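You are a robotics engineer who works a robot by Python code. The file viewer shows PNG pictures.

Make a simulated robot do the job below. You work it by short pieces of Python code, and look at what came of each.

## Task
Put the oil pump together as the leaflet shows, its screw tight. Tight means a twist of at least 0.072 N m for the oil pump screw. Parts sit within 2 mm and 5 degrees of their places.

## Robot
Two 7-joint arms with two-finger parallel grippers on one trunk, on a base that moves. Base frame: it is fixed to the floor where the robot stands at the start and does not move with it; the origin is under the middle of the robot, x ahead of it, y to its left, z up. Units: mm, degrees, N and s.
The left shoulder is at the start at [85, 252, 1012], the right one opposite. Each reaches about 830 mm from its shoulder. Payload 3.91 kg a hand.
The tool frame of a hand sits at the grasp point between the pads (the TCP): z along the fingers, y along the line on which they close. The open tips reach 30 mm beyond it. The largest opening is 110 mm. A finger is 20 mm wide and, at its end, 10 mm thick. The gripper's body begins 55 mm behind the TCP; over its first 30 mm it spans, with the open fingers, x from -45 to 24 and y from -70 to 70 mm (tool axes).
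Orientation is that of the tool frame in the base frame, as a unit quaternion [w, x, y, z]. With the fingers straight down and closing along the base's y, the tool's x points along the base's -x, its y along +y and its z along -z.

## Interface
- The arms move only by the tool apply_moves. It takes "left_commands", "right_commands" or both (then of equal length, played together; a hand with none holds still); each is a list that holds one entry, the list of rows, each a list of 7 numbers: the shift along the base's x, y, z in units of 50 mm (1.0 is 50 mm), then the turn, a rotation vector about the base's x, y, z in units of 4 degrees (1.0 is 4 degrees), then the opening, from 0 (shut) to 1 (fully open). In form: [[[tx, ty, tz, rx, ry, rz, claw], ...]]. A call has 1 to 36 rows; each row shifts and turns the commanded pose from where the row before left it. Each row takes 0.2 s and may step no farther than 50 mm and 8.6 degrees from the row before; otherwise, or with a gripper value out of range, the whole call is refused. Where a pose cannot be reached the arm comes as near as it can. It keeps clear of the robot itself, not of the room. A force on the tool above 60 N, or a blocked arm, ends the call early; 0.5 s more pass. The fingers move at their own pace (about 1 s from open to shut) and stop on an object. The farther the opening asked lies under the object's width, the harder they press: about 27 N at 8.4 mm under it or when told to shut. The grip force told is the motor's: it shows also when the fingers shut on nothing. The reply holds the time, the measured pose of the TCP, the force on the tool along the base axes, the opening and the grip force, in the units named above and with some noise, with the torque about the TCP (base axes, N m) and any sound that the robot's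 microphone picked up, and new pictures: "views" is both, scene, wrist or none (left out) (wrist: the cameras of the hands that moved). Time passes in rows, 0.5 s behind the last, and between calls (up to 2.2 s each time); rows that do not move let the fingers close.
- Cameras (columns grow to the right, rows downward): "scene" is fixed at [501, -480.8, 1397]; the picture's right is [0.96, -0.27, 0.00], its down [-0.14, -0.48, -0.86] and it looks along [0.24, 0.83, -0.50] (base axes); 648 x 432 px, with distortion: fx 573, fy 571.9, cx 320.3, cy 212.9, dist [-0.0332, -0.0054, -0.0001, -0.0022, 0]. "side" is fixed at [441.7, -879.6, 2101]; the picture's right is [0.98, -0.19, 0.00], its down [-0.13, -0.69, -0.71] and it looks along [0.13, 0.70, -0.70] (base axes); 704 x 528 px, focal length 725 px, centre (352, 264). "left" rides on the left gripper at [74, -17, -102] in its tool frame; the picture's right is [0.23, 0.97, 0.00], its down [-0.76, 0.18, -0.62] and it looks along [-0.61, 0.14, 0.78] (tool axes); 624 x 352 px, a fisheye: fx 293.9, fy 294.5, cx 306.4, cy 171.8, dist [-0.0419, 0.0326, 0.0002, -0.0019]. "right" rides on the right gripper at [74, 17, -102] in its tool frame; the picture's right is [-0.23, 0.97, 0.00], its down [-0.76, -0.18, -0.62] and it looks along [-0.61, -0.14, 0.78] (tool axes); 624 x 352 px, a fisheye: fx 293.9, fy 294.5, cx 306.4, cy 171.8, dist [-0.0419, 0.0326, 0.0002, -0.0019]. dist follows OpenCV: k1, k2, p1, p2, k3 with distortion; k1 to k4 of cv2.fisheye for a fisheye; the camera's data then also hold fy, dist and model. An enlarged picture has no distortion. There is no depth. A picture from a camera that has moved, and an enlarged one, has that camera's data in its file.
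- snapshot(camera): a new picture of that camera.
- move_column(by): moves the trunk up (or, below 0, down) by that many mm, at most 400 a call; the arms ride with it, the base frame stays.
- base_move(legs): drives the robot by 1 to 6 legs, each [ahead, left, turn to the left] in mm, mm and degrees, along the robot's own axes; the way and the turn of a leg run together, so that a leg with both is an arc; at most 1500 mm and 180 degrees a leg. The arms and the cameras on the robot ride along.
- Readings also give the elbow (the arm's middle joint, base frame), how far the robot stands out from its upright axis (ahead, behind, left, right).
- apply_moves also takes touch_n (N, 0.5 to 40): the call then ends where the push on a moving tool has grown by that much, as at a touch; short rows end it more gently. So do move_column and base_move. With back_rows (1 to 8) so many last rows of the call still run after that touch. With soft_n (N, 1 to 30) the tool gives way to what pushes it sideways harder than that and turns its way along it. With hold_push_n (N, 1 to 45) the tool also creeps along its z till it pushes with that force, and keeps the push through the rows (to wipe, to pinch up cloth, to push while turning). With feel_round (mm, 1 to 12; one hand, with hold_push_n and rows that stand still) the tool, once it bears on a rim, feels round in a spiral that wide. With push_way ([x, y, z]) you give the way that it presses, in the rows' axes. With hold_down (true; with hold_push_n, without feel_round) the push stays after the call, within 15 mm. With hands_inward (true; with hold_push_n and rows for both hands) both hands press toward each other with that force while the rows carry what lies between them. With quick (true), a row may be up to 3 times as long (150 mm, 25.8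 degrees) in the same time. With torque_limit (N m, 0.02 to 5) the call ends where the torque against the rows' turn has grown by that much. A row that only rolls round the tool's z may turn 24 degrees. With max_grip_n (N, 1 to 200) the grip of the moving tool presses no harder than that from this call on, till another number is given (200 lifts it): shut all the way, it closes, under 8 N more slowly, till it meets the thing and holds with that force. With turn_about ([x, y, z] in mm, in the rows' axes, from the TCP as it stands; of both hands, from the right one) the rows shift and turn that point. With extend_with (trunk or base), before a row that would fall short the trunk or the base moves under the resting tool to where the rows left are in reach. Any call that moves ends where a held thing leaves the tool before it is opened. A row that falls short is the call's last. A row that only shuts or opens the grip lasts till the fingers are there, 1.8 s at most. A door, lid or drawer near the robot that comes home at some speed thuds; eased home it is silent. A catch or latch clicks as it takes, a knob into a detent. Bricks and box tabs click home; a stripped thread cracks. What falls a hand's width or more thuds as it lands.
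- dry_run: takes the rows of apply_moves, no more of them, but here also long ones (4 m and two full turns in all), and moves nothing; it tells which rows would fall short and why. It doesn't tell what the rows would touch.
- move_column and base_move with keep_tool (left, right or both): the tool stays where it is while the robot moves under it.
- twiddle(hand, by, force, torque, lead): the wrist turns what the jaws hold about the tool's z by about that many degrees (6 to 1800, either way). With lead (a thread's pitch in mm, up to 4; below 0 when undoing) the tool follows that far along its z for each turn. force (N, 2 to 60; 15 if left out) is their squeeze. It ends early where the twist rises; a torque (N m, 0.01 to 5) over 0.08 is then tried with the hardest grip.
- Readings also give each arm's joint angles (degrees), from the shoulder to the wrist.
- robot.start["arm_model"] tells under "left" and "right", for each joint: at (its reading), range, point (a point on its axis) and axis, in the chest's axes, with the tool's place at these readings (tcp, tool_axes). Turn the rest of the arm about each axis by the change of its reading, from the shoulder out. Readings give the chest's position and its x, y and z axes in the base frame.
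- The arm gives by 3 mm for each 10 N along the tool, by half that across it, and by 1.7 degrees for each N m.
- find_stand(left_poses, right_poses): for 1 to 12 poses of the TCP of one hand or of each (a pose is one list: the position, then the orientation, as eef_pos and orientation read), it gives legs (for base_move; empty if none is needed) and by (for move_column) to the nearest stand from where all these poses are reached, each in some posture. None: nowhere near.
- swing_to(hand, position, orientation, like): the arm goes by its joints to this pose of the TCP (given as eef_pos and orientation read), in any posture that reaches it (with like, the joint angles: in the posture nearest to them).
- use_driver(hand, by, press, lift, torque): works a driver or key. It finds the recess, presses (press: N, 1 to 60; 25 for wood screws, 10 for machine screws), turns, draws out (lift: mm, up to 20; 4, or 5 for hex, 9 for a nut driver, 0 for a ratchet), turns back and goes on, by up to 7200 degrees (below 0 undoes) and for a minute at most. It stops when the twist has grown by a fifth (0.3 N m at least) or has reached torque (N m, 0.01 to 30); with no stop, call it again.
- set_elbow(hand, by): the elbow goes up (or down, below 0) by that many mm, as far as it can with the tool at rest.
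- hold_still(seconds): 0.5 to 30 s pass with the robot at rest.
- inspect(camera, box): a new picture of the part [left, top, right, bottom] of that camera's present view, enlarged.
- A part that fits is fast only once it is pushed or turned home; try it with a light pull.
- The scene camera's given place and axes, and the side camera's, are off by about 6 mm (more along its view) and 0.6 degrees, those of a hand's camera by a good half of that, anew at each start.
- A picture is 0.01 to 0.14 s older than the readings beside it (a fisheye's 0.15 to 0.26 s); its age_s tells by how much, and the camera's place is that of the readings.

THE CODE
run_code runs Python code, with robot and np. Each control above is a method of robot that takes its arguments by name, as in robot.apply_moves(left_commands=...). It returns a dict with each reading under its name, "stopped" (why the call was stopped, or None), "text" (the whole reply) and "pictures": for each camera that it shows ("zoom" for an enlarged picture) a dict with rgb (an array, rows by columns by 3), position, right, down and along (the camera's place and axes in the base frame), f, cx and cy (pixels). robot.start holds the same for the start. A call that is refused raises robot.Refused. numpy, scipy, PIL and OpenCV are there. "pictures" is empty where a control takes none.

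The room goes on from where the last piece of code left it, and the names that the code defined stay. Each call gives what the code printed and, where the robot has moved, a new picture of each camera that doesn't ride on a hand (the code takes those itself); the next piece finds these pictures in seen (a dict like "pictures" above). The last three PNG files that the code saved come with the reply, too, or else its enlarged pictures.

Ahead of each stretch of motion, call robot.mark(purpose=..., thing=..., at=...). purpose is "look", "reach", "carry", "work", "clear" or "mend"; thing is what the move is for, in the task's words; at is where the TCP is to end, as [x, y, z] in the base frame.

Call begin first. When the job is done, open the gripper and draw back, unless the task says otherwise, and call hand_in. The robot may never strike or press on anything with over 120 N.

Request:
begin()

```text
The code runs in /workdir/runs/start0.
time_s: 0.0
left_eef_pos: [423.5, 348.6, 1142.8]
left_orientation: [0.0, -0.001, 1.0, 0.0]
left_wrist_force: [0.1, -1.2, -0.7]
left_ft_torque: [0.02, 0.0, -0.03]
left_width: 110.0
left_grasp_force: 0.0
left_joint angles: [19.4, 130.7, 45.1, 95.2, 132.8, -105.5, 33.4]
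left_elbow: [171.1, 488.4, 1230.0]
right_eef_pos: [497.5, -38.3, 1131.0]
right_orientation: [0.001, 0.0, 1.0, 0.0]
right_wrist_force: [1.2, 0.4, 0.4]
right_ft_torque: [-0.03, -0.01, 0.01]
right_width: 109.9
right_grasp_force: 0.0
right_joint angles: [154.2, 10.3, -77.0, 70.5, -66.8, 115.2, -111.2]
right_elbow: [371.7, -281.8, 1180.2]
trunk travel left (down, up): [-272.0, 243.0]
robot x, y, heading: [-1.5, 2.6, -0.1]
stands out: [545.0, 319.0, 571.0, 357.0]
chest position: [69.8, -0.3, 1024.5]
chest axes: [[0.8183, 0.0, -0.5748], [0.0, 1.0, 0.0], [0.5748, 0.0, 0.8183]]
at 0 s; pictures: scene, side
```

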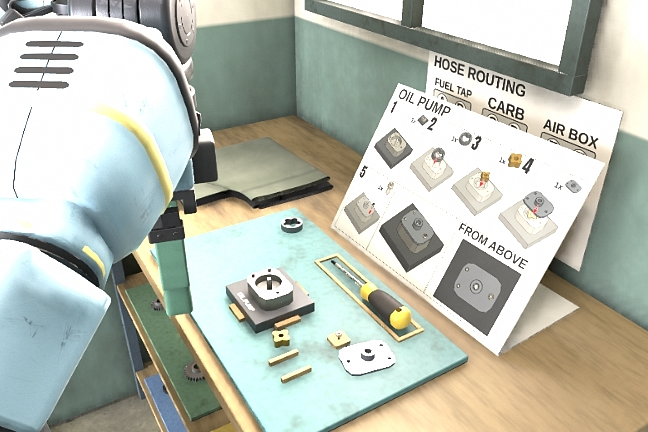

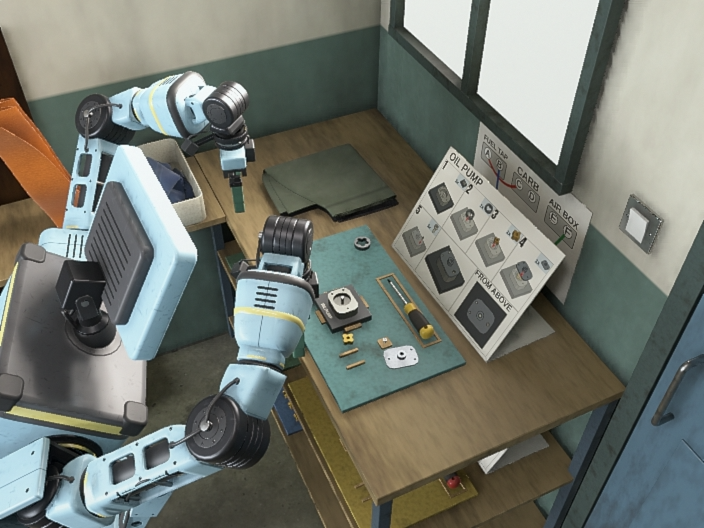

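```python
from PIL import Image
import os
def sv(r,name,key=None):
    p=r['pictures']; k=key or list(p)[0]
    Image.fromarray(p[k]['rgb']).save(name); return p[k]
a=sv(robot.inspect(camera='scene',box=[330,75,610,360]),'a.png')
b=sv(robot.inspect(camera='scene',box=[360,80,510,220]),'b.png')
c=sv(robot.inspect(camera='scene',box=[210,200,440,400]),'c.png')
print(a['rgb'].shape,{k:v for k,v in a.items() if k!='rgb'})
print(robot.start.keys())
print(robot.start['arm_model'])
```

```text
(436, 648, 3) {'position': array([ 501. , -480.8, 1397. ]), 'right': array([ 0.962 , -0.2731,  0.    ]), 'down': array([-0.1373, -0.4836, -0.8644]), 'along': array([ 0.2361,  0.8316, -0.5027]), 'f': 863.3, 'cx': 139.2, 'cy': 210.9, 'age_s': 0.046}
dict_keys(['stopped', 'text', 'time_s', 'left_eef_pos', 'left_orientation', 'left_wrist_force', 'left_ft_torque', 'left_width', 'left_grasp_force', 'left_joint angles', 'left_elbow', 'right_eef_pos', 'right_orientation', 'right_wrist_force', 'right_ft_torque', 'right_width', 'right_grasp_force', 'right_joint angles', 'right_elbow', 'trunk travel left (down, up)', 'robot x, y, heading', 'stands out', 'chest position', 'chest axes', 'pictures', 'arm_model'])
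{'left': {'at': [19.38, 130.72, 45.15, 95.22, 132.82, -105.52, 33.4], 'range': [[-66.0, 170.0], [-23.0, 147.0], [-147.0, 147.0], [2.0, 144.0], [-164.0, 164.0], [-115.0, 115.0], [-172.0, 172.0]], 'point': [[20.0, 182.0, 0.0], [20.0, 252.0, 0.0], [-1.6, 327.7, 61.4], [-37.4, 490.4, 227.0], [7.0, 459.7, 314.4], [112.5, 349.1, 456.9], [144.1, 349.1, 411.9]], 'axis': [[0.0, -1.0, 0.0], [0.9433, 0.0, 0.3318], [0.2165, -0.758, -0.6153], [0.8461, 0.4601, -0.269], [-0.5047, 0.5295, -0.6818], [-0.4495, -0.8355, -0.3161], [-0.5751, -0.0001, 0.8181]], 'slides': [False, False, False, False, False, False, False], 'tcp': [221.8, 349.1, 301.4], 'tool_axes': [[-0.8181, -0.0011, -0.5751], [-0.0009, 1.0, -0.0006], [0.5751, 0.0001, -0.8181]]}, 'right': {'at': [154.24, 10.32, -76.97, 70.54, -66.76, 115.16, -111.17], 'range': [[-66.0, 170.0], [-23.0, 147.0], [-147.0, 147.0], [2.0, 144.0], [-164.0, 164.0], [-115.0, 115.0], [-172.0, 172.0]], 'point': [[20.0, -182.0, 0.0], [20.0, -252.0, 0.0], [62.7, -269.9, 88.5], [158.5, -282.9, 302.5], [174.1, -214.5, 377.7], [178.8, -38.2, 489.6], [210.5, -38.2, 444.6]], 'axis': [[0.0, -1.0, 0.0], [0.9006, 0.0, -0.4347], [0.4276, -0.1792, 0.886], [-0.895, -0.2218, 0.3871], [0.0226, 0.8441, 0.5357], [-0.7625, 0.3611, -0.5368], [0.5756, -0.0001, -0.8177]], 'slides': [False, False, False, False, False, False, False], 'tcp': [288.2, -38.2, 334.2], 'tool_axes': [[-0.8177, 0.0, -0.5756], [0.0, 1.0, -0.0001], [0.5756, -0.0001, -0.8177]]}}
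at 0 s; pictures: a.png, b.png, c.png
```

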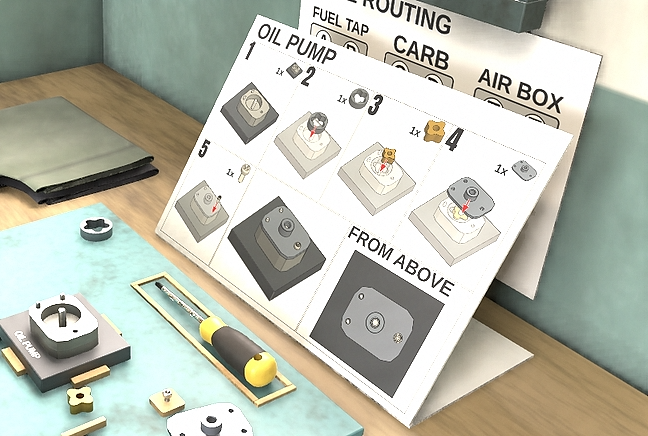

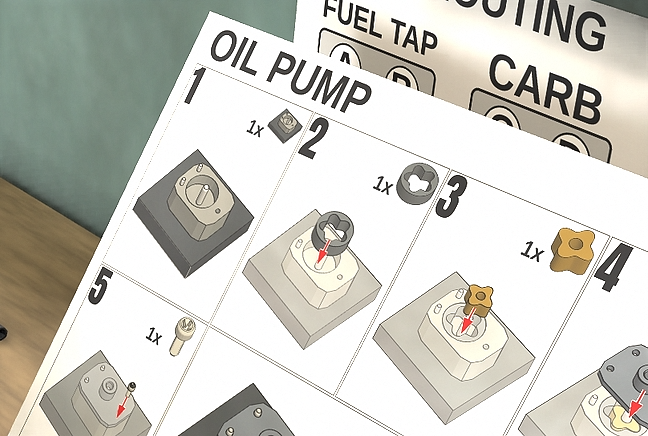

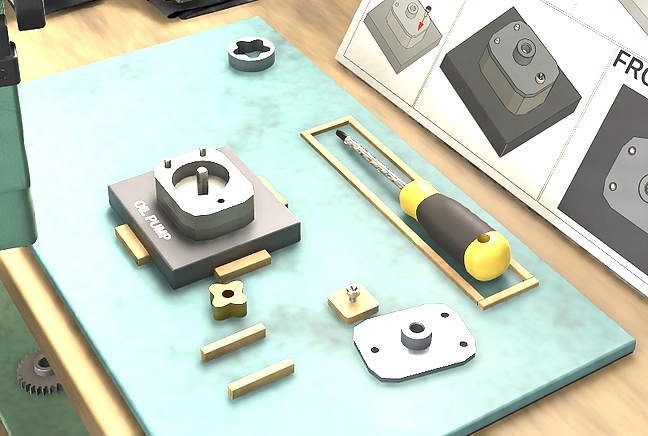

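```python
a=sv(robot.inspect(camera='scene',box=[400,130,508,215]),'a.png')
b=sv(robot.inspect(camera='scene',box=[480,160,600,255]),'b.png')
c=sv(robot.inspect(camera='scene',box=[335,170,455,280]),'c.png')
```

```text
at 0 s; pictures: a.png, b.png, c.png
```

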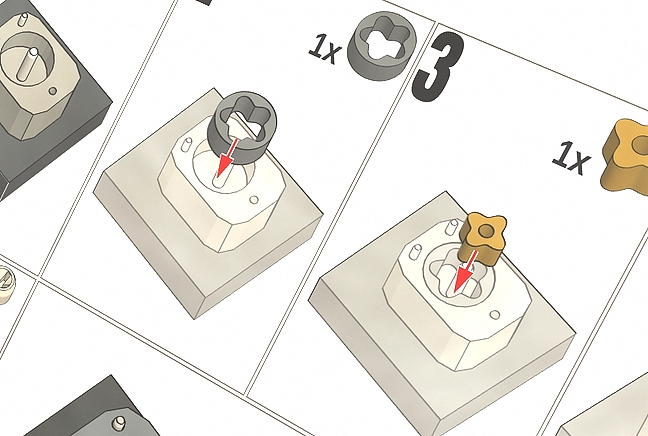

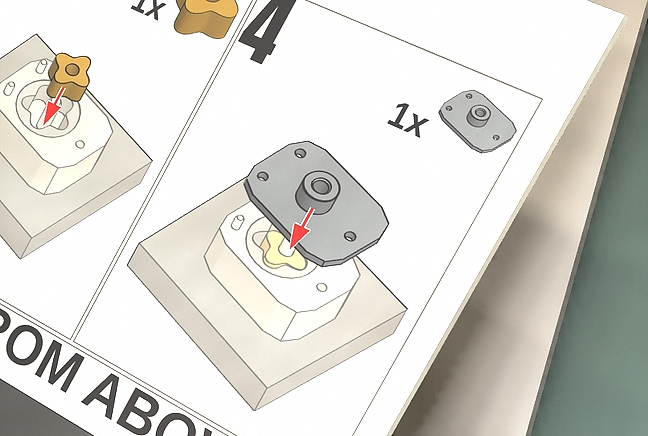

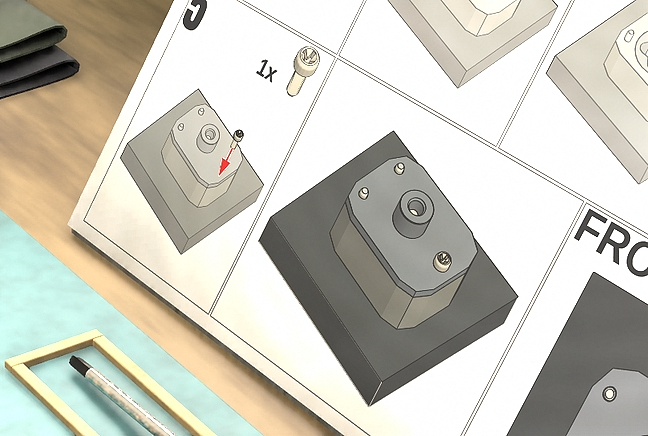

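```python
S_body=sv(robot.inspect(camera='scene',box=[220,255,328,327]),'a.png')
S_cover=sv(robot.inspect(camera='scene',box=[305,315,413,387]),'b.png')
S_in=sv(robot.inspect(camera='scene',box=[240,315,348,387]),'c.png')
```

```text
at 0 s; pictures: a.png, b.png, c.png
```

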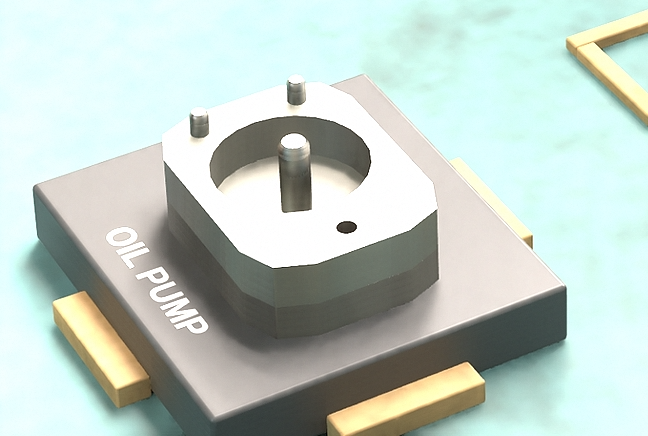

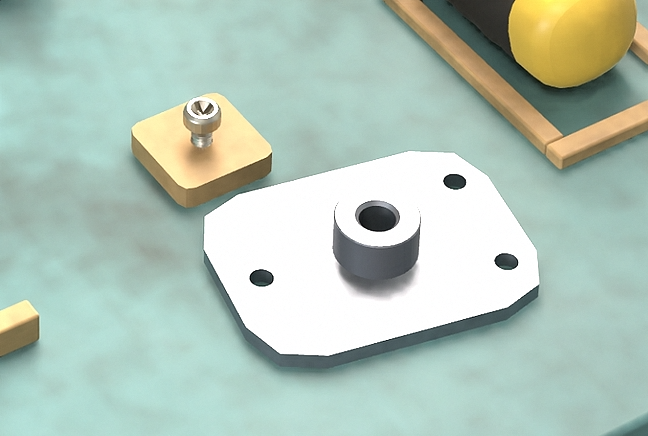

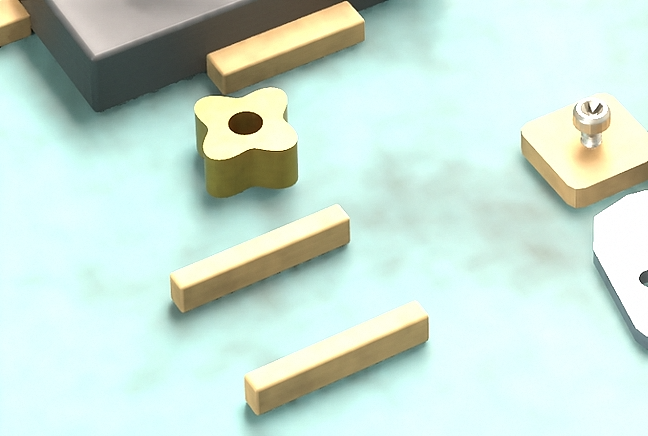

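```python
R0=sv(robot.snapshot(camera='right'),'a.png')
L0=sv(robot.snapshot(camera='left'),'b.png')
D_all=sv(robot.inspect(camera='side',box=[290,220,470,400]),'c.png')
print({k:v for k,v in R0.items() if k!='rgb'})
```

```text
{'position': array([ 421.4,  -19.6, 1233.7]), 'right': array([ 2.283e-01,  9.736e-01, -6.000e-04]), 'down': array([ 0.7607, -0.178 ,  0.6243]), 'along': array([ 0.6077, -0.143 , -0.7812]), 'f': 293.9, 'cx': 306.4, 'cy': 171.8, 'fy': 294.5, 'dist': array([-0.0419,  0.0326,  0.0002, -0.0019]), 'model': 'fisheye', 'age_s': 0.197}
at 0 s; pictures: a.png, b.png, c.png
```

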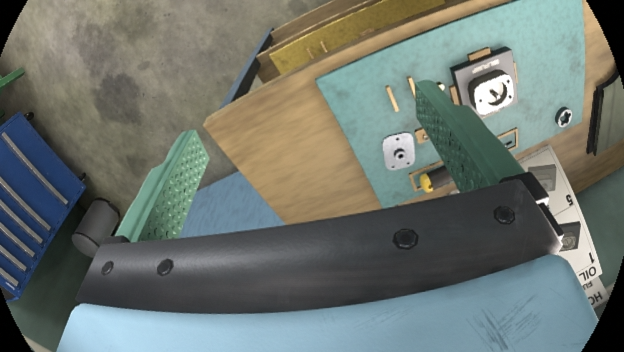

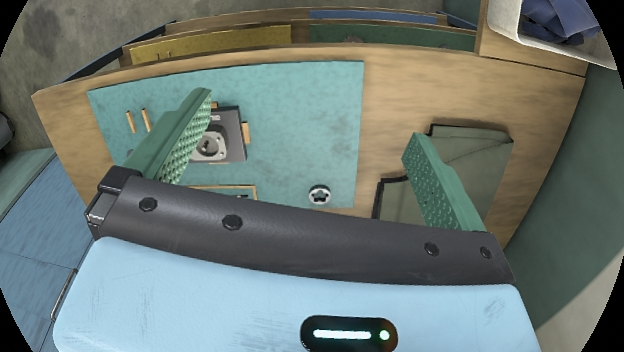

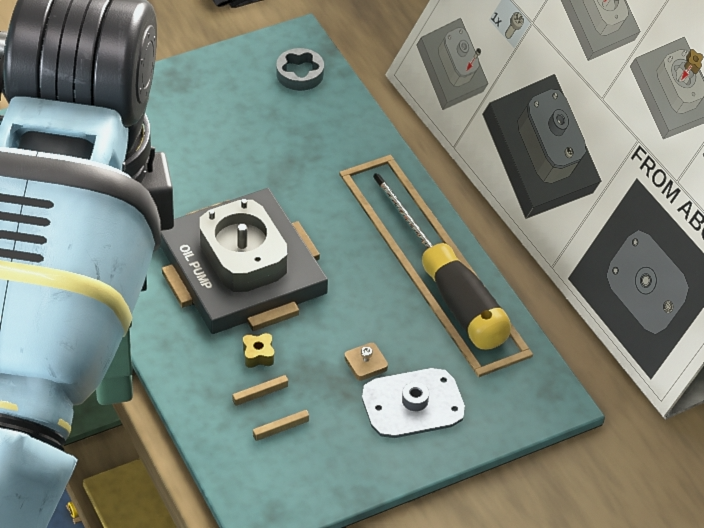

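```python
def zoom(cam,cx,cy,w,name=None):
    W,H={'scene':(648,432),'side':(704,528),'left':(624,352),'right':(624,352)}[cam]
    h=w*H/W
    box=[cx-w/2,cy-h/2,cx+w/2,cy+h/2]
    box=[int(round(v)) for v in box]
    r=robot.inspect(camera=cam,box=box)
    p=list(r['pictures'].values())[0]
    if name: Image.fromarray(p['rgb']).save(name)
    return p
D_body=zoom('side',343,305,116,'a.png')
D_cover=zoom('side',385,348,116,'b.png')
D_out=zoom('side',370,262,116,'c.png')
for p in (D_body,S_body): print({k:v for k,v in p.items() if k!='rgb'},p['rgb'].shape)
```

```text
{'position': array([ 441.7, -879.6, 2101. ]), 'right': array([ 0.9822, -0.1878,  0.    ]), 'down': array([-0.1314, -0.6872, -0.7145]), 'along': array([ 0.1342,  0.7018, -0.6996]), 'f': 4402.0, 'cx': 406.6, 'cy': 15.2, 'age_s': 0.02} (528, 704, 3)
{'position': array([ 501. , -480.8, 1397. ]), 'right': array([ 0.962 , -0.2731,  0.    ]), 'down': array([-0.1373, -0.4836, -0.8644]), 'along': array([ 0.2361,  0.8316, -0.5027]), 'f': 3433.4, 'cx': 601.3, 'cy': -251.4, 'age_s': 0.046} (436, 648, 3)
at 0 s; pictures: a.png, b.png, c.png
```

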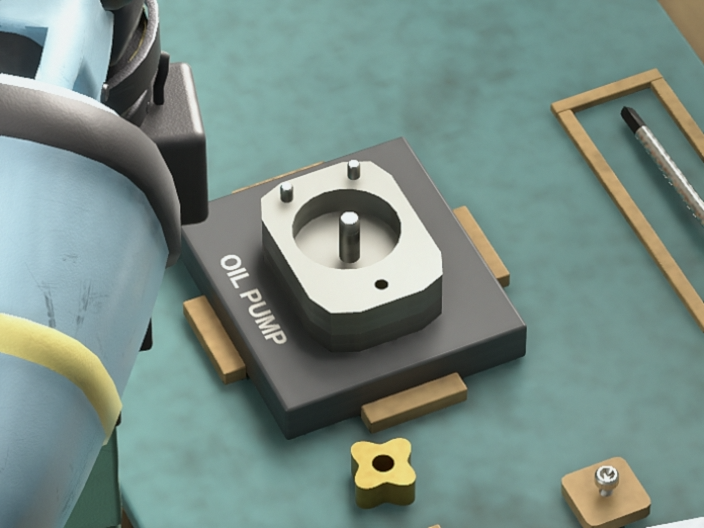

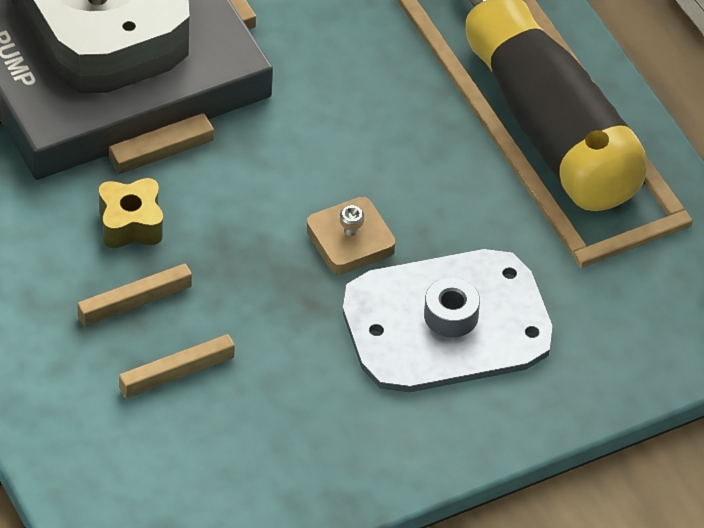

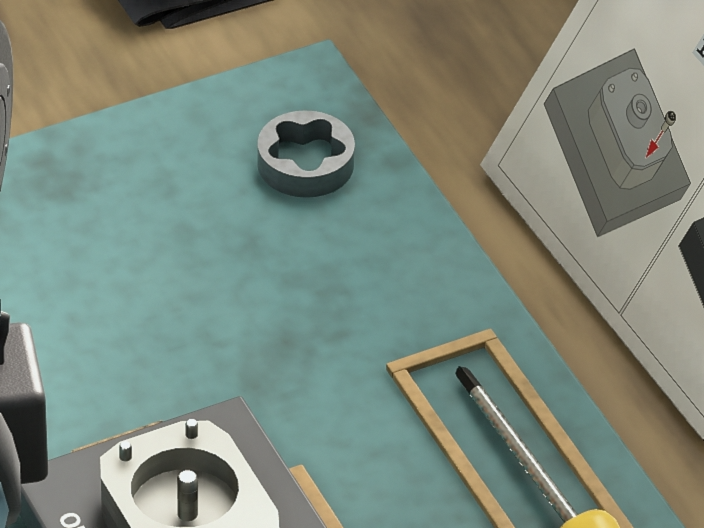

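```python
R_body=zoom('right',490,92,104,'a.png')
R_cover=zoom('right',410,152,104,'b.png')
L_out=zoom('left',319,190,104,'c.png')
for p in (R_body,R_cover,L_out): print({k:v for k,v in p.items() if k!='rgb'},p['rgb'].shape)
```

```text
{'position': array([ 421.4,  -19.6, 1233.7]), 'right': array([ 2.283e-01,  9.736e-01, -6.000e-04]), 'down': array([ 0.7607, -0.178 ,  0.6243]), 'along': array([ 0.6077, -0.143 , -0.7812]), 'f': 972.6, 'cx': -476.9, 'cy': 657.3, 'age_s': 0.197} (624, 624, 3)
{'position': array([ 421.4,  -19.6, 1233.7]), 'right': array([ 2.283e-01,  9.736e-01, -6.000e-04]), 'down': array([ 0.7607, -0.178 ,  0.6243]), 'along': array([ 0.6077, -0.143 , -0.7812]), 'f': 1482.7, 'cx': -263.8, 'cy': 424.8, 'age_s': 0.197} (624, 624, 3)
{'position': array([ 349.1,  331.8, 1245.1]), 'right': array([-2.277e-01,  9.737e-01,  7.000e-04]), 'down': array([0.7614, 0.1776, 0.6234]), 'along': array([ 0.6069,  0.1425, -0.7819]), 'f': 1722.2, 'cx': 234.5, 'cy': 202.2, 'age_s': 0.211} (624, 624, 3)
at 0 s; pictures: a.png, b.png, c.png
```

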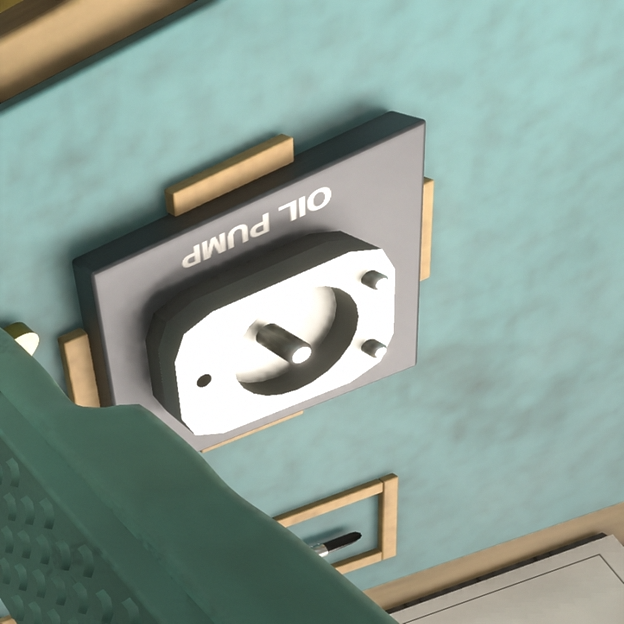

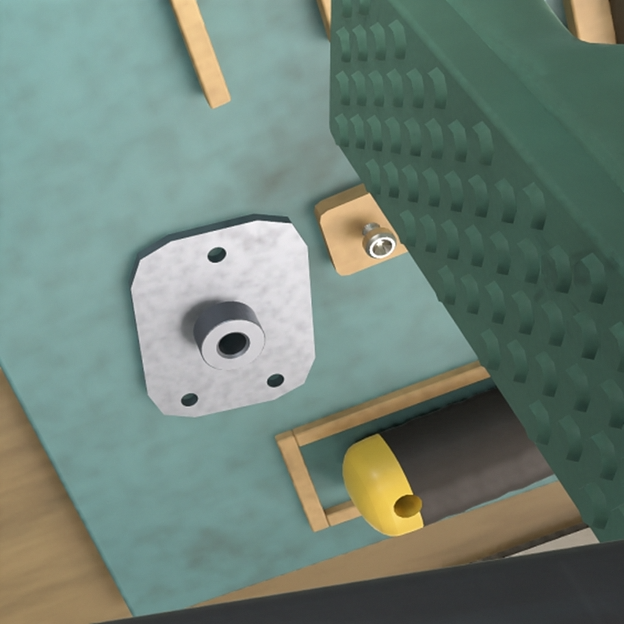

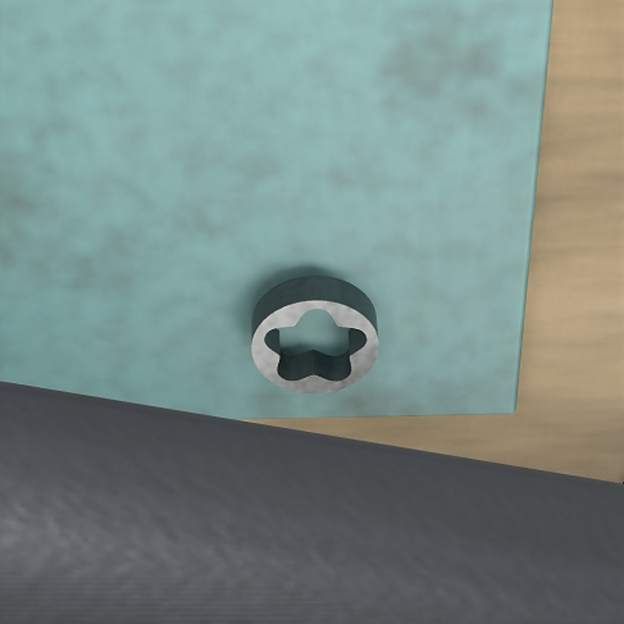

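```python
S_out=zoom('scene',300,235,108,'a.png')
S_drv=zoom('scene',370,297,135,'b.png')
L_body=zoom('left',205,145,104,'c.png')
```

```text
at 0 s; pictures: a.png, b.png, c.png
```

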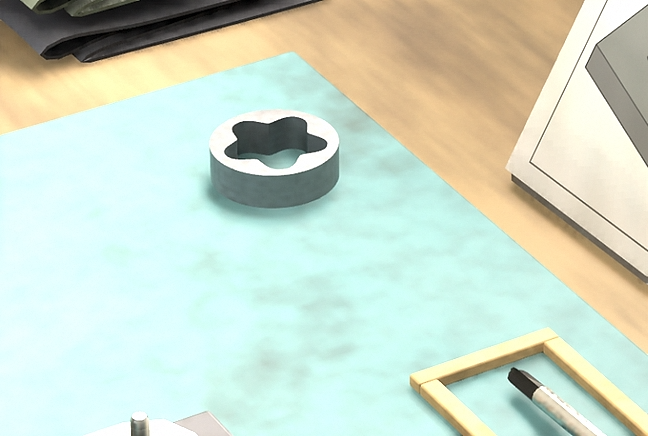

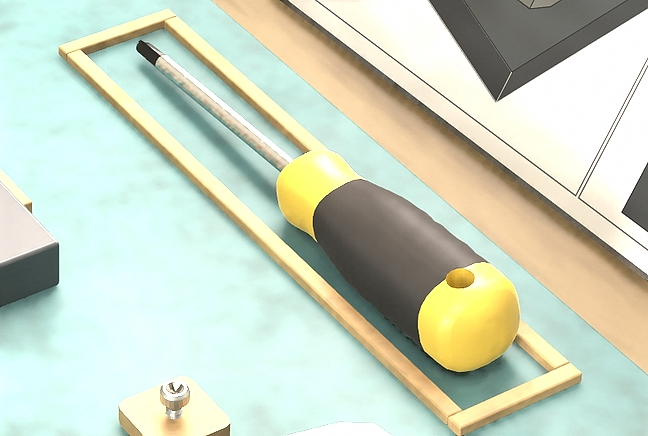

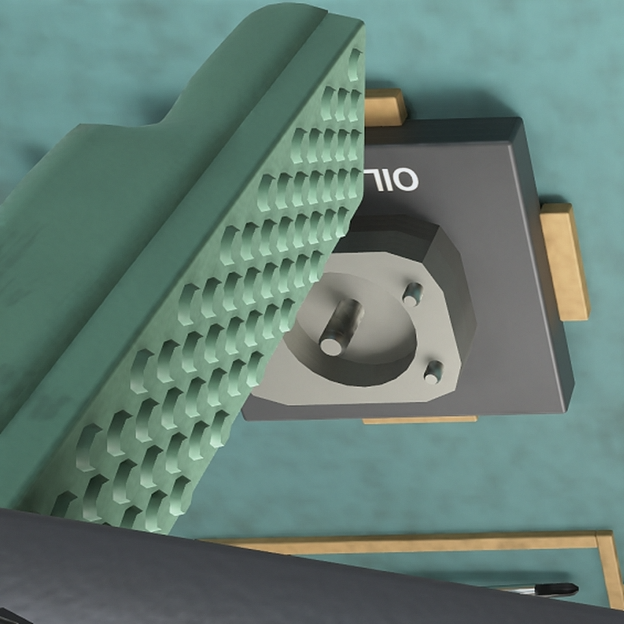

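```python
from scipy.spatial.transform import Rotation as Rot
from scipy.optimize import least_squares
import cv2
np.set_printoptions(precision=2,suppress=True,linewidth=160)
def ray(p,u,v):
    d=p['right']*(u-p['cx'])/p['f']+p['down']*(v-p['cy'])/p['f']+p['along']
    return np.array(p['position'],float),d/np.linalg.norm(d)
def proj(p,X):
    d=np.array(X,float)-p['position']
    z=d@p['along']
    return np.stack([p['cx']+p['f']*(d@p['right'])/z,p['cy']+p['f']*(d@p['down'])/z],-1)
def tri(obs):
    A=np.zeros((3,3));b=np.zeros(3);rs=[]
    for p,u,v in obs:
        o,d=ray(p,u,v);M=np.eye(3)-np.outer(d,d);A+=M;b+=M@o;rs.append((o,M))
    X=np.linalg.solve(A,b)
    return X,np.array([np.linalg.norm(M@(X-o)) for o,M in rs])
def onz(p,u,v,z):
    o,d=ray(p,u,v);return o+d*(z-o[2])/d[2]
for n,c in dict(S_body='S',S_cover='S',S_in='S',S_out='S',S_drv='S',D_body='D',D_cover='D',D_out='D',D_all='D',R_body='R',R_cover='R',L_out='L',L_body='L').items():
    globals()[n]['cam']=c
P={
'shaft':[(S_body,294,141),(D_body,349,217),(R_body,301,355),(L_body,330,347)],
'dA':[(S_body,199,112),(D_body,287,187),(R_body,381,284),(L_body,410,301)],
'dB':[(S_body,296,79),(D_body,353.5,164),(R_body,379,353),(L_body,432,379)],
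'hole':[(S_body,346.5,227),(D_body,381.5,284),(R_body,203.5,381)],
'cboss':[(S_cover,377,216),(D_cover,452.5,298),(R_cover,232.5,345)],
'c_scr':[(S_cover,261.5,277.5),(D_cover,376,330),(R_cover,217,255)],
'c_d1':[(S_cover,455,181.5),(D_cover,509.5,273),(R_cover,275,381)],
'c_d2':[(S_cover,506,261.5),(D_cover,532,332),(R_cover,189.5,400)],
'screw':[(S_cover,202,108),(D_cover,351.5,213),(R_cover,381.5,245)],
'outer':[(S_out,274.5,142),(D_out,306,143.5),(L_out,315,346.5)],
'inner':[(S_in,245.5,122.5),(D_cover,131,203)],
'matFL':[(S_out,293,52),(D_out,331,41),(L_out,514,412)],
'tip':[(S_drv,139,43),(D_out,460,369),(R_body,361,536),(L_body,579,589)],
'fr1':[(S_drv,59,46),(D_out,387,363),(R_body,398,476),(L_body,611,535)],
'fr3':[(S_drv,461,428),(D_cover,583,259),(R_cover,276,439)],
'plateFL':[(S_body,363,74),(D_body,402,138),(R_body,416,365),(L_body,566,412)],
'plateNL':[(S_body,34,186),(R_body,425,122),(L_body,515,143)],
'plateNR':[(S_body,213,419),(D_body,286,410),(R_body,93,274)],
}
for k,o in P.items():
    print(k,*tri(o))
```

```text
shaft [626.54 232.68 875.11] [13.2  12.4   2.31  3.51]
dA [605.97 254.95 872.93] [13.46 12.43  3.01  3.7 ]
dB [633.42 262.45 872.7 ] [13.32 12.17  2.43  3.53]
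hole [638.   217.81 852.05] [11.31 11.16  4.2 ]
cboss [732.9   76.45 836.75] [10.87 11.32  2.83]
c_scr [704.11  74.96 826.36] [10.75 11.52  2.65]
c_d1 [759.3   92.49 826.25] [10.95 10.85  3.  ]
c_d2 [760.32  63.24 827.44] [10.8  10.83  2.71]
screw [705.48 123.68 835.32] [10.78 11.52  3.23]
outer [716.13 447.99 835.95] [14.51 13.52  3.61]
inner [643.85 252.6  720.47] [4.65 4.65]
matFL [742.67 527.2  821.73] [15.35 13.6   4.08]
tip [753.28 313.51 830.2 ] [13.86 11.08  3.03  3.55]
fr1 [724.6  322.49 828.56] [13.85 12.22  2.99  3.91]
fr3 [787.6   93.72 825.22] [10.79 11.65  3.19]
plateFL [659.52 301.25 843.01] [13.87 11.95  3.05  3.83]
plateNL [561.2  273.7  839.64] [9.53 5.66 6.78]
plateNR [593.87 179.54 830.41] [10.77 12.51  3.73]
at 0 s; pictures: none, as the robot has not moved
```

```python
Lf1=zoom('left',175,135,110,'a.png')
Lf2=zoom('left',440,180,110,'b.png')
Sf=zoom('scene',172,270,150,'c.png')
qd=[0,0,1,0]
def qyaw(a):
    r=Rot.from_euler('z',a,degrees=True)*Rot.from_quat([0,1,0,0])
    x,y,z,w=r.as_quat();return [w,x,y,z]
poses=[[716,448,858]+qyaw(0),[626,232,890]+qyaw(15),[612,148,858]+qyaw(15),[733,76,858]+qyaw(-50),[626,232,900]+qyaw(55),[705,124,860]+qyaw(0),[716,448,950]+qyaw(0)]
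print(robot.find_stand(left_poses=poses)['text'])
```

```text
legs: [[225.0, 0.0, 0.0]]
by: 0.0
at 0 s; pictures: scene, side, a.png, b.png, c.png
```

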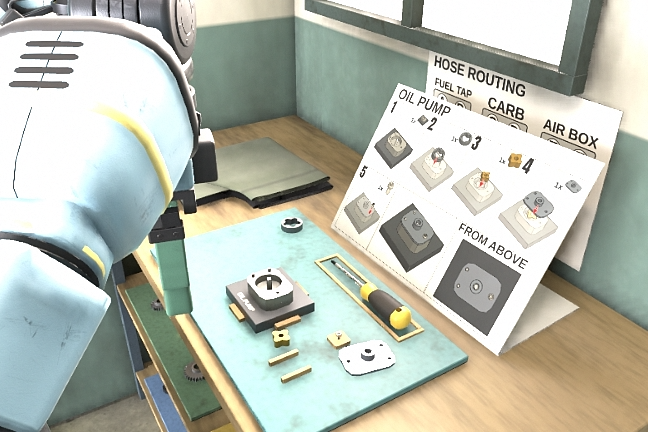

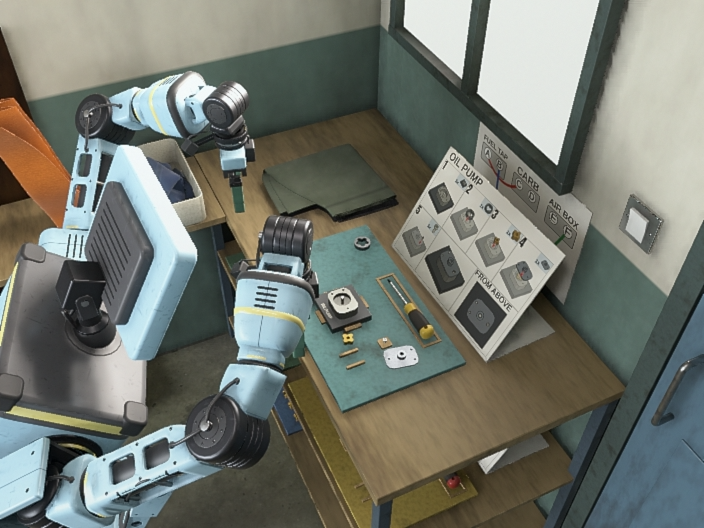

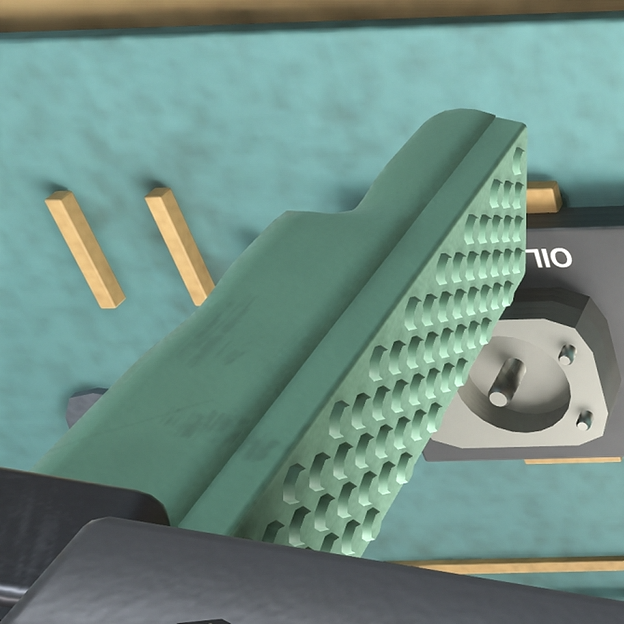

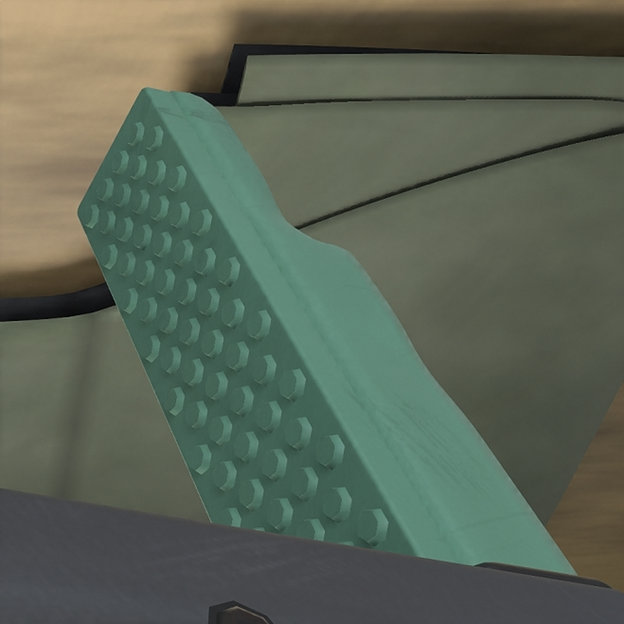

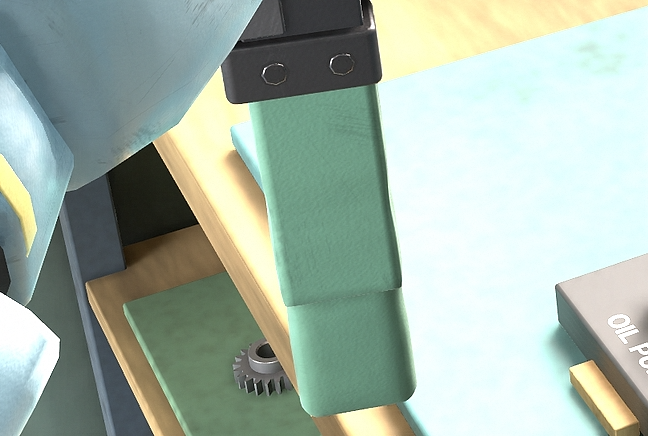

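```python
r=robot.snapshot(camera='left'); print(r['text']); print([k for k in r])
AM=robot.start['arm_model']
def fk(hand,q,all=False):
    m=AM[hand];T=np.eye(4);pts=[]
    for i in range(7):
        ax=np.array(m['axis'][i]);ax=ax/np.linalg.norm(ax);pt=np.array(m['point'][i])
        pts.append(T[:3,:3]@pt+T[:3,3])
        Rm=Rot.from_rotvec(ax*np.radians(q[i]-m['at'][i])).as_matrix()
        A=np.eye(4);A[:3,:3]=Rm;A[:3,3]=pt-Rm@pt;T=T@A
    p=T[:3,:3]@np.array(m['tcp'])+T[:3,3];Rt=T[:3,:3]@np.array(m['tool_axes'])
    return (p,Rt,pts) if all else (p,Rt)
CP=np.array(robot.start['chest position']);CA=np.array(robot.start['chest axes']).T
for h in ('left','right'):
    for tr in (0,1):
        print(h,tr,CP+CA@fk(h,AM[h]['at'])[0]);print(CA@(np.array(AM[h]['tool_axes']).T if tr else np.array(AM[h]['tool_axes'])))
    print([CP+CA@p for p in fk(h,AM[h]['at'],True)[2]])
cur=np.array(robot.start['left_eef_pos'])
for t in ([716,448,858],[626,232,890],[733,76,858],[612,148,858]):
    d=(np.array(t)-cur)/50
    print(t,robot.dry_run(left_commands=[[list(d)+[0,0,0,1]]])['text'])
```

```text
taken
['stopped', 'text', 'taken', 'pictures']
left 0 [ 424.54  348.8  1143.64]
[[-0.34 -0.   -0.94]
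 [-0.    1.   -0.  ]
 [ 0.94  0.   -0.34]]
left 1 [ 424.54  348.8  1143.64]
[[-1. -0.  0.]
 [-0.  1.  0.]
 [-0.  0. -1.]]
[array([  86.17,  181.7 , 1013.  ]), array([  86.17,  251.7 , 1013.  ]), array([ 103.78,  327.4 , 1075.66]), array([ 169.68,  490.1 , 1231.75]), array([ 256.25,  459.4 , 1277.75]), array([ 424.48,  348.8 , 1333.72]), array([ 424.48,  348.8 , 1278.73])]
right 0 [ 497.73  -38.5  1132.32]
[[-0.34 -0.   -0.94]
 [ 0.    1.   -0.  ]
 [ 0.94 -0.   -0.34]]
right 1 [ 497.73  -38.5  1132.32]
[[-1. -0.  0.]
 [ 0.  1. -0.]
 [-0. -0. -1.]]
[array([  86.17, -182.3 , 1013.  ]), array([  86.17, -252.3 , 1013.  ]), array([ 171.98, -270.2 , 1060.88]), array([ 373.38, -283.2 , 1180.93]), array([ 429.37, -214.8 , 1233.5 ]), array([ 497.53,  -38.5 , 1322.37]), array([ 497.61,  -38.5 , 1267.32])]
[716, 448, 858] left hand would fall short: row 1 (row 1: joint 2 at its end (1 is at the shoulder); short by 46.0 mm and 0.0 degrees; no clear posture reaches the last pose from here; it does with the base 100.0 mm ahead and 0.0 to the left; it does with the tool turned by [21.0, -21.0, 0.0] degrees about the base axes; with extend_with the robot looks for a place from which the rows are in reach)
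[626, 232, 890] every row is in reach
[733, 76, 858] left hand would fall short: row 1 (row 1: joint 2 at its end (1 is at the shoulder); short by 241.0 mm and 0.0 degrees; no clear posture reaches the last pose from here; it does with the base 100.0 mm ahead and 0.0 to the left; it does with the tool turned by [0.0, -30.0, 0.0] degrees about the base axes; with extend_with the robot looks for a place from which the rows are in reach)
[612, 148, 858] left hand would fall short: row 1 (row 1: joint 2 at its end (1 is at the shoulder); short by 63.0 mm and 0.0 degrees; another posture of the arm reaches the last pose; with extend_with the robot looks for a place from which the rows are in reach)
at 0 s; pictures: scene, side
```

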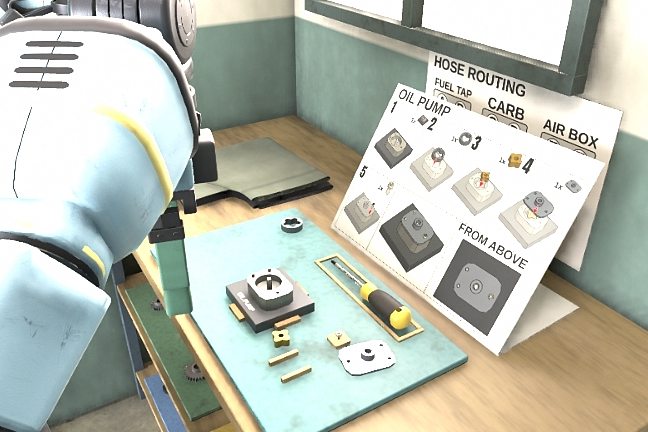

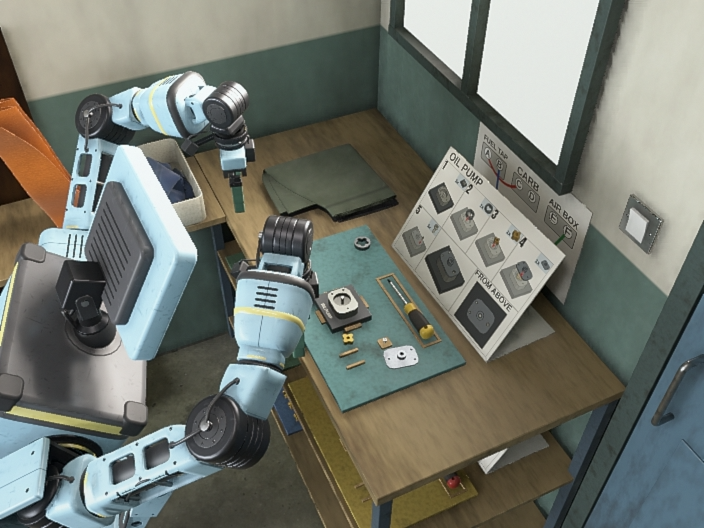

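```python
def fk(hand,q,all=False):
    m=AM[hand];T=np.eye(4);pts=[]
    for i in range(7):
        ax=np.array(m['axis'][i]);ax=ax/np.linalg.norm(ax);pt=np.array(m['point'][i])
        pts.append(T[:3,:3]@pt+T[:3,3])
        Rm=cv2.Rodrigues(ax*np.radians(q[i]-m['at'][i]))[0]
        A=np.eye(4);A[:3,:3]=Rm;A[:3,3]=pt-Rm@pt;T=T@A
    p=T[:3,:3]@np.array(m['tcp'])+T[:3,3];Rt=T[:3,:3]@np.array(m['tool_axes']).T
    return (p,Rt,pts) if all else (p,Rt)
def Rz(a): return Rot.from_euler('z',a,degrees=True).as_matrix()
RD=np.diag([-1.,1,-1])
def ik(hand,pos,R,stand,q0):
    Rb=Rz(stand[2]);tb=np.array([stand[0],stand[1],0])
    pc=CA.T@(Rb.T@(np.array(pos)-tb)-CP);Rc=CA.T@Rb.T@R
    rg=np.array(AM[hand]['range']);mid=rg.mean(1);hw=(rg[:,1]-rg[:,0])/2
    def f(q):
        p,Rt=fk(hand,q)
        m=np.minimum(q-rg[:,0],rg[:,1]-q)
        return np.r_[p-pc,200*cv2.Rodrigues(Rt@Rc.T)[0].ravel(),1.0*np.exp(-m/15)]
    s=least_squares(f,np.clip(q0,rg[:,0]+.1,rg[:,1]-.1),bounds=(rg[:,0],rg[:,1]),max_nfev=60)
    q=s.x;return q,np.linalg.norm(s.fun[:6]),np.minimum(q-rg[:,0],rg[:,1]-q).min()
seq=[([716,448,858],0),([626,232,890],0),([612,148,858],0),([733,76,858],-50),([626,232,900],55),([733,76,858],-100),([705,124,860],0)]
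for st in [(0,0,-30),(40,30,-30),(60,60,-35),(100,0,-15),(150,0,0)]:
    print(st);q=np.array(AM['left']['at'])
    for pos,y in seq:
        q,e,m=ik('left',pos,Rz(y)@RD,st,q);print('  ',pos,y,q.round(0),round(e,1),round(m))
```

```text
(0, 0, -30)
   [716, 448, 858] 0 [ 90.  85. -42.  60.  81. -99.   3.] 0.0 16
   [626, 232, 890] 0 [ 133.   87.  -87.  106.   93. -101.   49.] 0.0 14
   [612, 148, 858] 0 [130.  79. -90. 111.  93. -95.  62.] 0.0 20
   [733, 76, 858] -50 [132.  56. -95.  76.  94. -92.  -0.] 0.0 23
   [626, 232, 900] 55 [ 135.   87.  -88.  105.   94. -102.  104.] 0.0 13
   [733, 76, 858] -100 [ 136.   55. -101.   76.   96.  -90.  -50.] 0.0 25
   [705, 124, 860] 0 [ 142.   65. -107.   86.   97.  -89.   51.] 0.0 26
(40, 30, -30)
   [716, 448, 858] 0 [  14.   82.   37.   78.   79. -104.   13.] 0.0 11
   [626, 232, 890] 0 [ 35. 105.   2. 116. 104. -85.  55.] 0.0 28
   [612, 148, 858] 0 [  3. 113.  28. 119. 104. -75.  69.] 0.0 25
   [733, 76, 858] -50 [-30. 127.  58.  86. 106. -80.   7.] 0.0 20
   [626, 232, 900] 55 [ 35. 107.   2. 115. 106. -85. 110.] 0.0 29
   [733, 76, 858] -100 [-30. 127.  58.  86. 106. -80. -43.] 0.0 20
   [705, 124, 860] 0 [-13. 123.  37.  96. 111. -73.  56.] 0.0 24
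(60, 60, -35)
   [716, 448, 858] 0 [ 60. 116. -49.  89. 115. -71.  13.] 0.0 31
   [626, 232, 890] 0 [ 48. 119. -19. 123. 112. -71.  57.] 0.0 21
   [612, 148, 858] 0 [ 19. 117.   9. 126. 107. -68.  73.] 0.0 18
   [733, 76, 858] -50 [-16. 126.  40.  94. 111. -73.  12.] 0.0 21
   [626, 232, 900] 55 [ 56. 110. -19. 123. 108. -82. 115.] 0.0 21
   [733, 76, 858] -100 [127.  63. -87.  94.  91. -95. -33.] 0.0 20
   [705, 124, 860] 0 [131.  72. -91. 104.  93. -94.  67.] 0.0 21
(100, 0, -15)
   [716, 448, 858] 0 [ -1. 108.  26.  82. 106. -81.  15.] 0.0 34
   [626, 232, 890] 0 [ -5. 114.  43. 118. 106. -81.  58.] 0.0 26
   [612, 148, 858] 0 [-23. 124.  57. 120. 103. -77.  72.] 0.0 23
   [733, 76, 858] -50 [-43. 141.  79.  87.  99. -87.  11.] 0.0 6
   [626, 232, 900] 55 [ -3. 115.  42. 117. 108. -82. 112.] 0.0 27
   [733, 76, 858] -100 [-43. 141.  79.  87.  99. -86. -39.] 0.0 6
   [705, 124, 860] 0 [-35. 133.  69.  97. 102. -82.  62.] 0.0 14
(150, 0, 0)
   [716, 448, 858] 0 [-18. 127.  38.  83. 115. -73.  16.] 0.0 20
   [626, 232, 890] 0 [-28. 131.  69. 115. 106. -83.  61.] 0.0 16
   [612, 148, 858] 0 [-42. 141.  81. 116.  99. -85.  76.] 0.0 6
   [733, 76, 858] -50 [-51. 147.  90.  97.  92. -80.  14.] 58.2 0
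   [626, 232, 900] 55 [-26. 131.  69. 114. 107. -83. 116.] 0.0 16
   [733, 76, 858] -100 [-51. 147.  90.  97.  92. -80. -36.] 58.2 0
   [705, 124, 860] 0 [-50. 147.  90.  97.  94. -88.  64.] 17.9 0
at 0 s; pictures: none, as the robot has not moved
```

```python
def q2R(q): return Rot.from_quat([q[1],q[2],q[3],q[0]]).as_matrix()
def corr(p,c):
    # c: 6 numbers in the camera frame (mm, deg)
    Rc=np.stack([p['right'],p['down'],p['along']],1)
    U,_,Vt=np.linalg.svd(Rc);Rc=U@Vt
    Rn=Rc@cv2.Rodrigues(np.radians(np.array(c[3:6],float)))[0]
    o=dict(p);o['position']=p['position']+Rc@np.array(c[:3]);o['right'],o['down'],o['along']=Rn.T
    return o
Lf1['cam']=Lf2['cam']='L';Sf['cam']='S'
TL=np.array(robot.start['left_eef_pos']);RL=q2R(robot.start['left_orientation'])
def on_tool_y(p,u,v,y,T,R):
    o,d=ray(p,u,v);o=R.T@(o-T);d=R.T@d;return o+d*(y-o[1])/d[1]
for p,u,v,y in [(Lf1,526,125,-55.5),(Lf1,525,270,-55.5),(Lf2,146,88,55.5),(Lf2,77,212,55.5)]:
    print(on_tool_y(p,u,v,y,TL,RL))
print(RL.T@(Lf1['position']-TL),RL.T@Lf1['right'],RL.T@Lf1['down'],RL.T@Lf1['along'])
P['bar1']=[(S_in,184,288),(D_cover,85,315),(Lf1,146,198)]
P['bar2']=[(S_in,258.5,392),(D_cover,126,386),(Lf1,46,200)]
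def bundle(P,sig=1.0):
    names=list(P);cams=['S','D','L','R']
    pri={'S':[4,4,7,.4,.4,.4],'D':[4,4,7,.4,.4,.4],'L':[2,2,3,.25,.25,.25],'R':[2,2,3,.25,.25,.25]}
    x0=np.r_[np.zeros(24),np.concatenate([tri(P[n])[0] for n in names])]
    def f(x):
        res=[x[6*i:6*i+6]/pri[c] for i,c in enumerate(cams)];cache={}
        for j,n in enumerate(names):
            X=x[24+3*j:27+3*j]
            for p,u,v in P[n]:
                if id(p) not in cache:
                    i=cams.index(p['cam']);cache[id(p)]=corr(p,x[6*i:6*i+6])
                res.append((proj(cache[id(p)],X)-[u,v])/sig)
        g=lambda n:x[24+3*names.index(n):27+3*names.index(n)]
        res.append(np.array([g('fr1')[2]-g('fr3')[2],g('dA')[2]-g('dB')[2],g('plateFL')[2]-g('plateNL')[2],g('plateNR')[2]-g('plateNL')[2],g('c_scr')[2]-g('c_d1')[2],g('c_scr')[2]-g('c_d2')[2],g('outer')[2]-g('inner')[2]])/0.3)
        return np.concatenate(res)
    s=least_squares(f,x0);x=s.x
    cov=np.linalg.inv(s.jac.T@s.jac);sd=np.sqrt(np.diag(cov))
    return {c:x[6*i:6*i+6] for i,c in enumerate(cams)},{n:x[24+3*j:27+3*j] for j,n in enumerate(names)},s,sd
C,X,s,sd=bundle(P)
print(C);
for j,(k,v) in enumerate(X.items()): print(k,v,sd[24+3*j:27+3*j],[ (proj(corr(p,C[p['cam']]),v)-[u,w]).round(1) for p,u,w in P[k]])
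```

```text
[  2.48 -55.5   49.85]
[-18.82 -55.5   50.64]
[14.69 55.5  24.39]
[-3.51 55.5  24.69]
[  74.43  -16.65 -102.3 ] [ 0.23  0.97 -0.  ] [-0.76  0.18 -0.62] [-0.61  0.14  0.78]
{'S': array([-3.38, -4.95,  1.51,  0.42,  0.46,  0.23]), 'D': array([ 3.54,  5.37, -3.68, -0.23, -0.39, -0.38]), 'L': array([-0.62, -0.66, -6.13,  0.19, -0.25,  0.03]), 'R': array([ 1.9 ,  0.  ,  5.7 , -0.04, -0.26, -0.03])}
shaft [623.67 226.17 880.04] [2.15 1.96 2.6 ] [array([-0.6, -0.4]), array([-0.1,  1.1]), array([-0.2,  0.6]), array([0.4, 0.4])]
dA [603.34 248.44 877.71] [2.12 1.98 2.61] [array([-0.1, -0.1]), array([-0.6, -0.1]), array([-0.8,  0.3]), array([0.5, 0.2])]
dB [630.5  255.72 877.65] [2.19 2.01 2.62] [array([0. , 0.3]), array([0., 0.]), array([ 0.5, -0.2]), array([-0.3,  0.4])]
hole [631.1  198.85 871.19] [2.18 1.94 2.69] [array([ 0.3, -0.1]), array([-0.4,  0.4]), array([0.2, 0.1])]
cboss [728.    69.76 845.19] [2.41 1.87 2.76] [array([ 0.2, -0.4]), array([-0.1,  0.3]), array([-0.2, -0.4])]
c_scr [699.64  68.23 835.19] [2.33 1.84 2.78] [array([ 0. , -0.1]), array([ 0.4, -0.4]), array([-0.4, -0.5])]
c_d1 [753.88  85.24 835.2 ] [2.51 1.91 2.78] [array([ 0. , -0.3]), array([ 0.4, -0.3]), array([-0.5, -0.7])]
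c_d2 [755.43  57.26 835.19] [2.51 1.9  2.78] [array([ 0.3, -0.3]), array([ 0.2, -0.6]), array([-0.7, -0.9])]
screw [699.92 114.21 846.56] [2.34 1.86 2.75] [array([-0.5,  0.4]), array([0.1, 0.4]), array([0.6, 0.8])]
outer [711.52 440.48 842.48] [2.64 2.7  2.99] [array([-0.5, -0.1]), array([0.4, 0.6]), array([0.1, 0.4])]
inner [620.76 137.13 842.48] [2.16 1.89 3.  ] [array([0.2, 0.1]), array([-0.4, -0.2])]
matFL [737.32 518.33 829.34] [2.84 3.14 3.2 ] [array([0.6, 0.2]), array([-0.7, -0.7]), array([-0.2, -0.3])]
tip [749.05 306.2  835.68] [2.61 2.32 2.92] [array([0.6, 0.2]), array([-0.3, -1.6]), array([-0.8, -1. ]), array([-0.3, -0.1])]
fr1 [720.74 315.11 834.04] [2.52 2.31 2.87] [array([-0.5,  0. ]), array([-0.3,  0.6]), array([-0.1,  0.7]), array([0.4, 0.5])]
fr3 [781.8   86.44 834.05] [2.62 1.93 2.86] [array([-0.4,  0.2]), array([-0.7,  2.6]), array([1.9, 1.9])]
plateFL [656.46 294.44 847.89] [2.32 2.16 2.75] [array([0.3, 0.3]), array([ 0.4, -0.8]), array([-0.6, -0.6]), array([ 0.4, -0.5])]
plateNL [561.37 269.71 847.69] [2.08 2.03 2.73] [array([ 0.3, -0.9]), array([ 0.4, -0.1]), array([-0.9, -0.5])]
plateNR [589.28 164.12 847.79] [2.09 1.81 2.73] [array([-0.2,  0.4]), array([0.7, 0.2]), array([ 0.6, -0.1])]
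bar1 [596.05  92.72 837.47] [2.08 1.96 2.75] [array([0.1, 0.7]), array([ 0.4, -1.5]), array([-0.2, -0.5])]
bar2 [605.16  57.88 837.13] [2.1  1.98 2.77] [array([-0.2, -0. ]), array([ 0.5, -0. ]), array([-0. , -0.2])]
at 0 s; pictures: none, as the robot has not moved
```

```python
Rf1=zoom('right',180,175,110,'a.png');Rf2=zoom('right',450,125,110,'b.png');Df=zoom('side',236,185,116,'c.png')
Rf1['cam']=Rf2['cam']='R';Df['cam']='D'
```

```text
at 0 s; pictures: a.png, b.png, c.png
```

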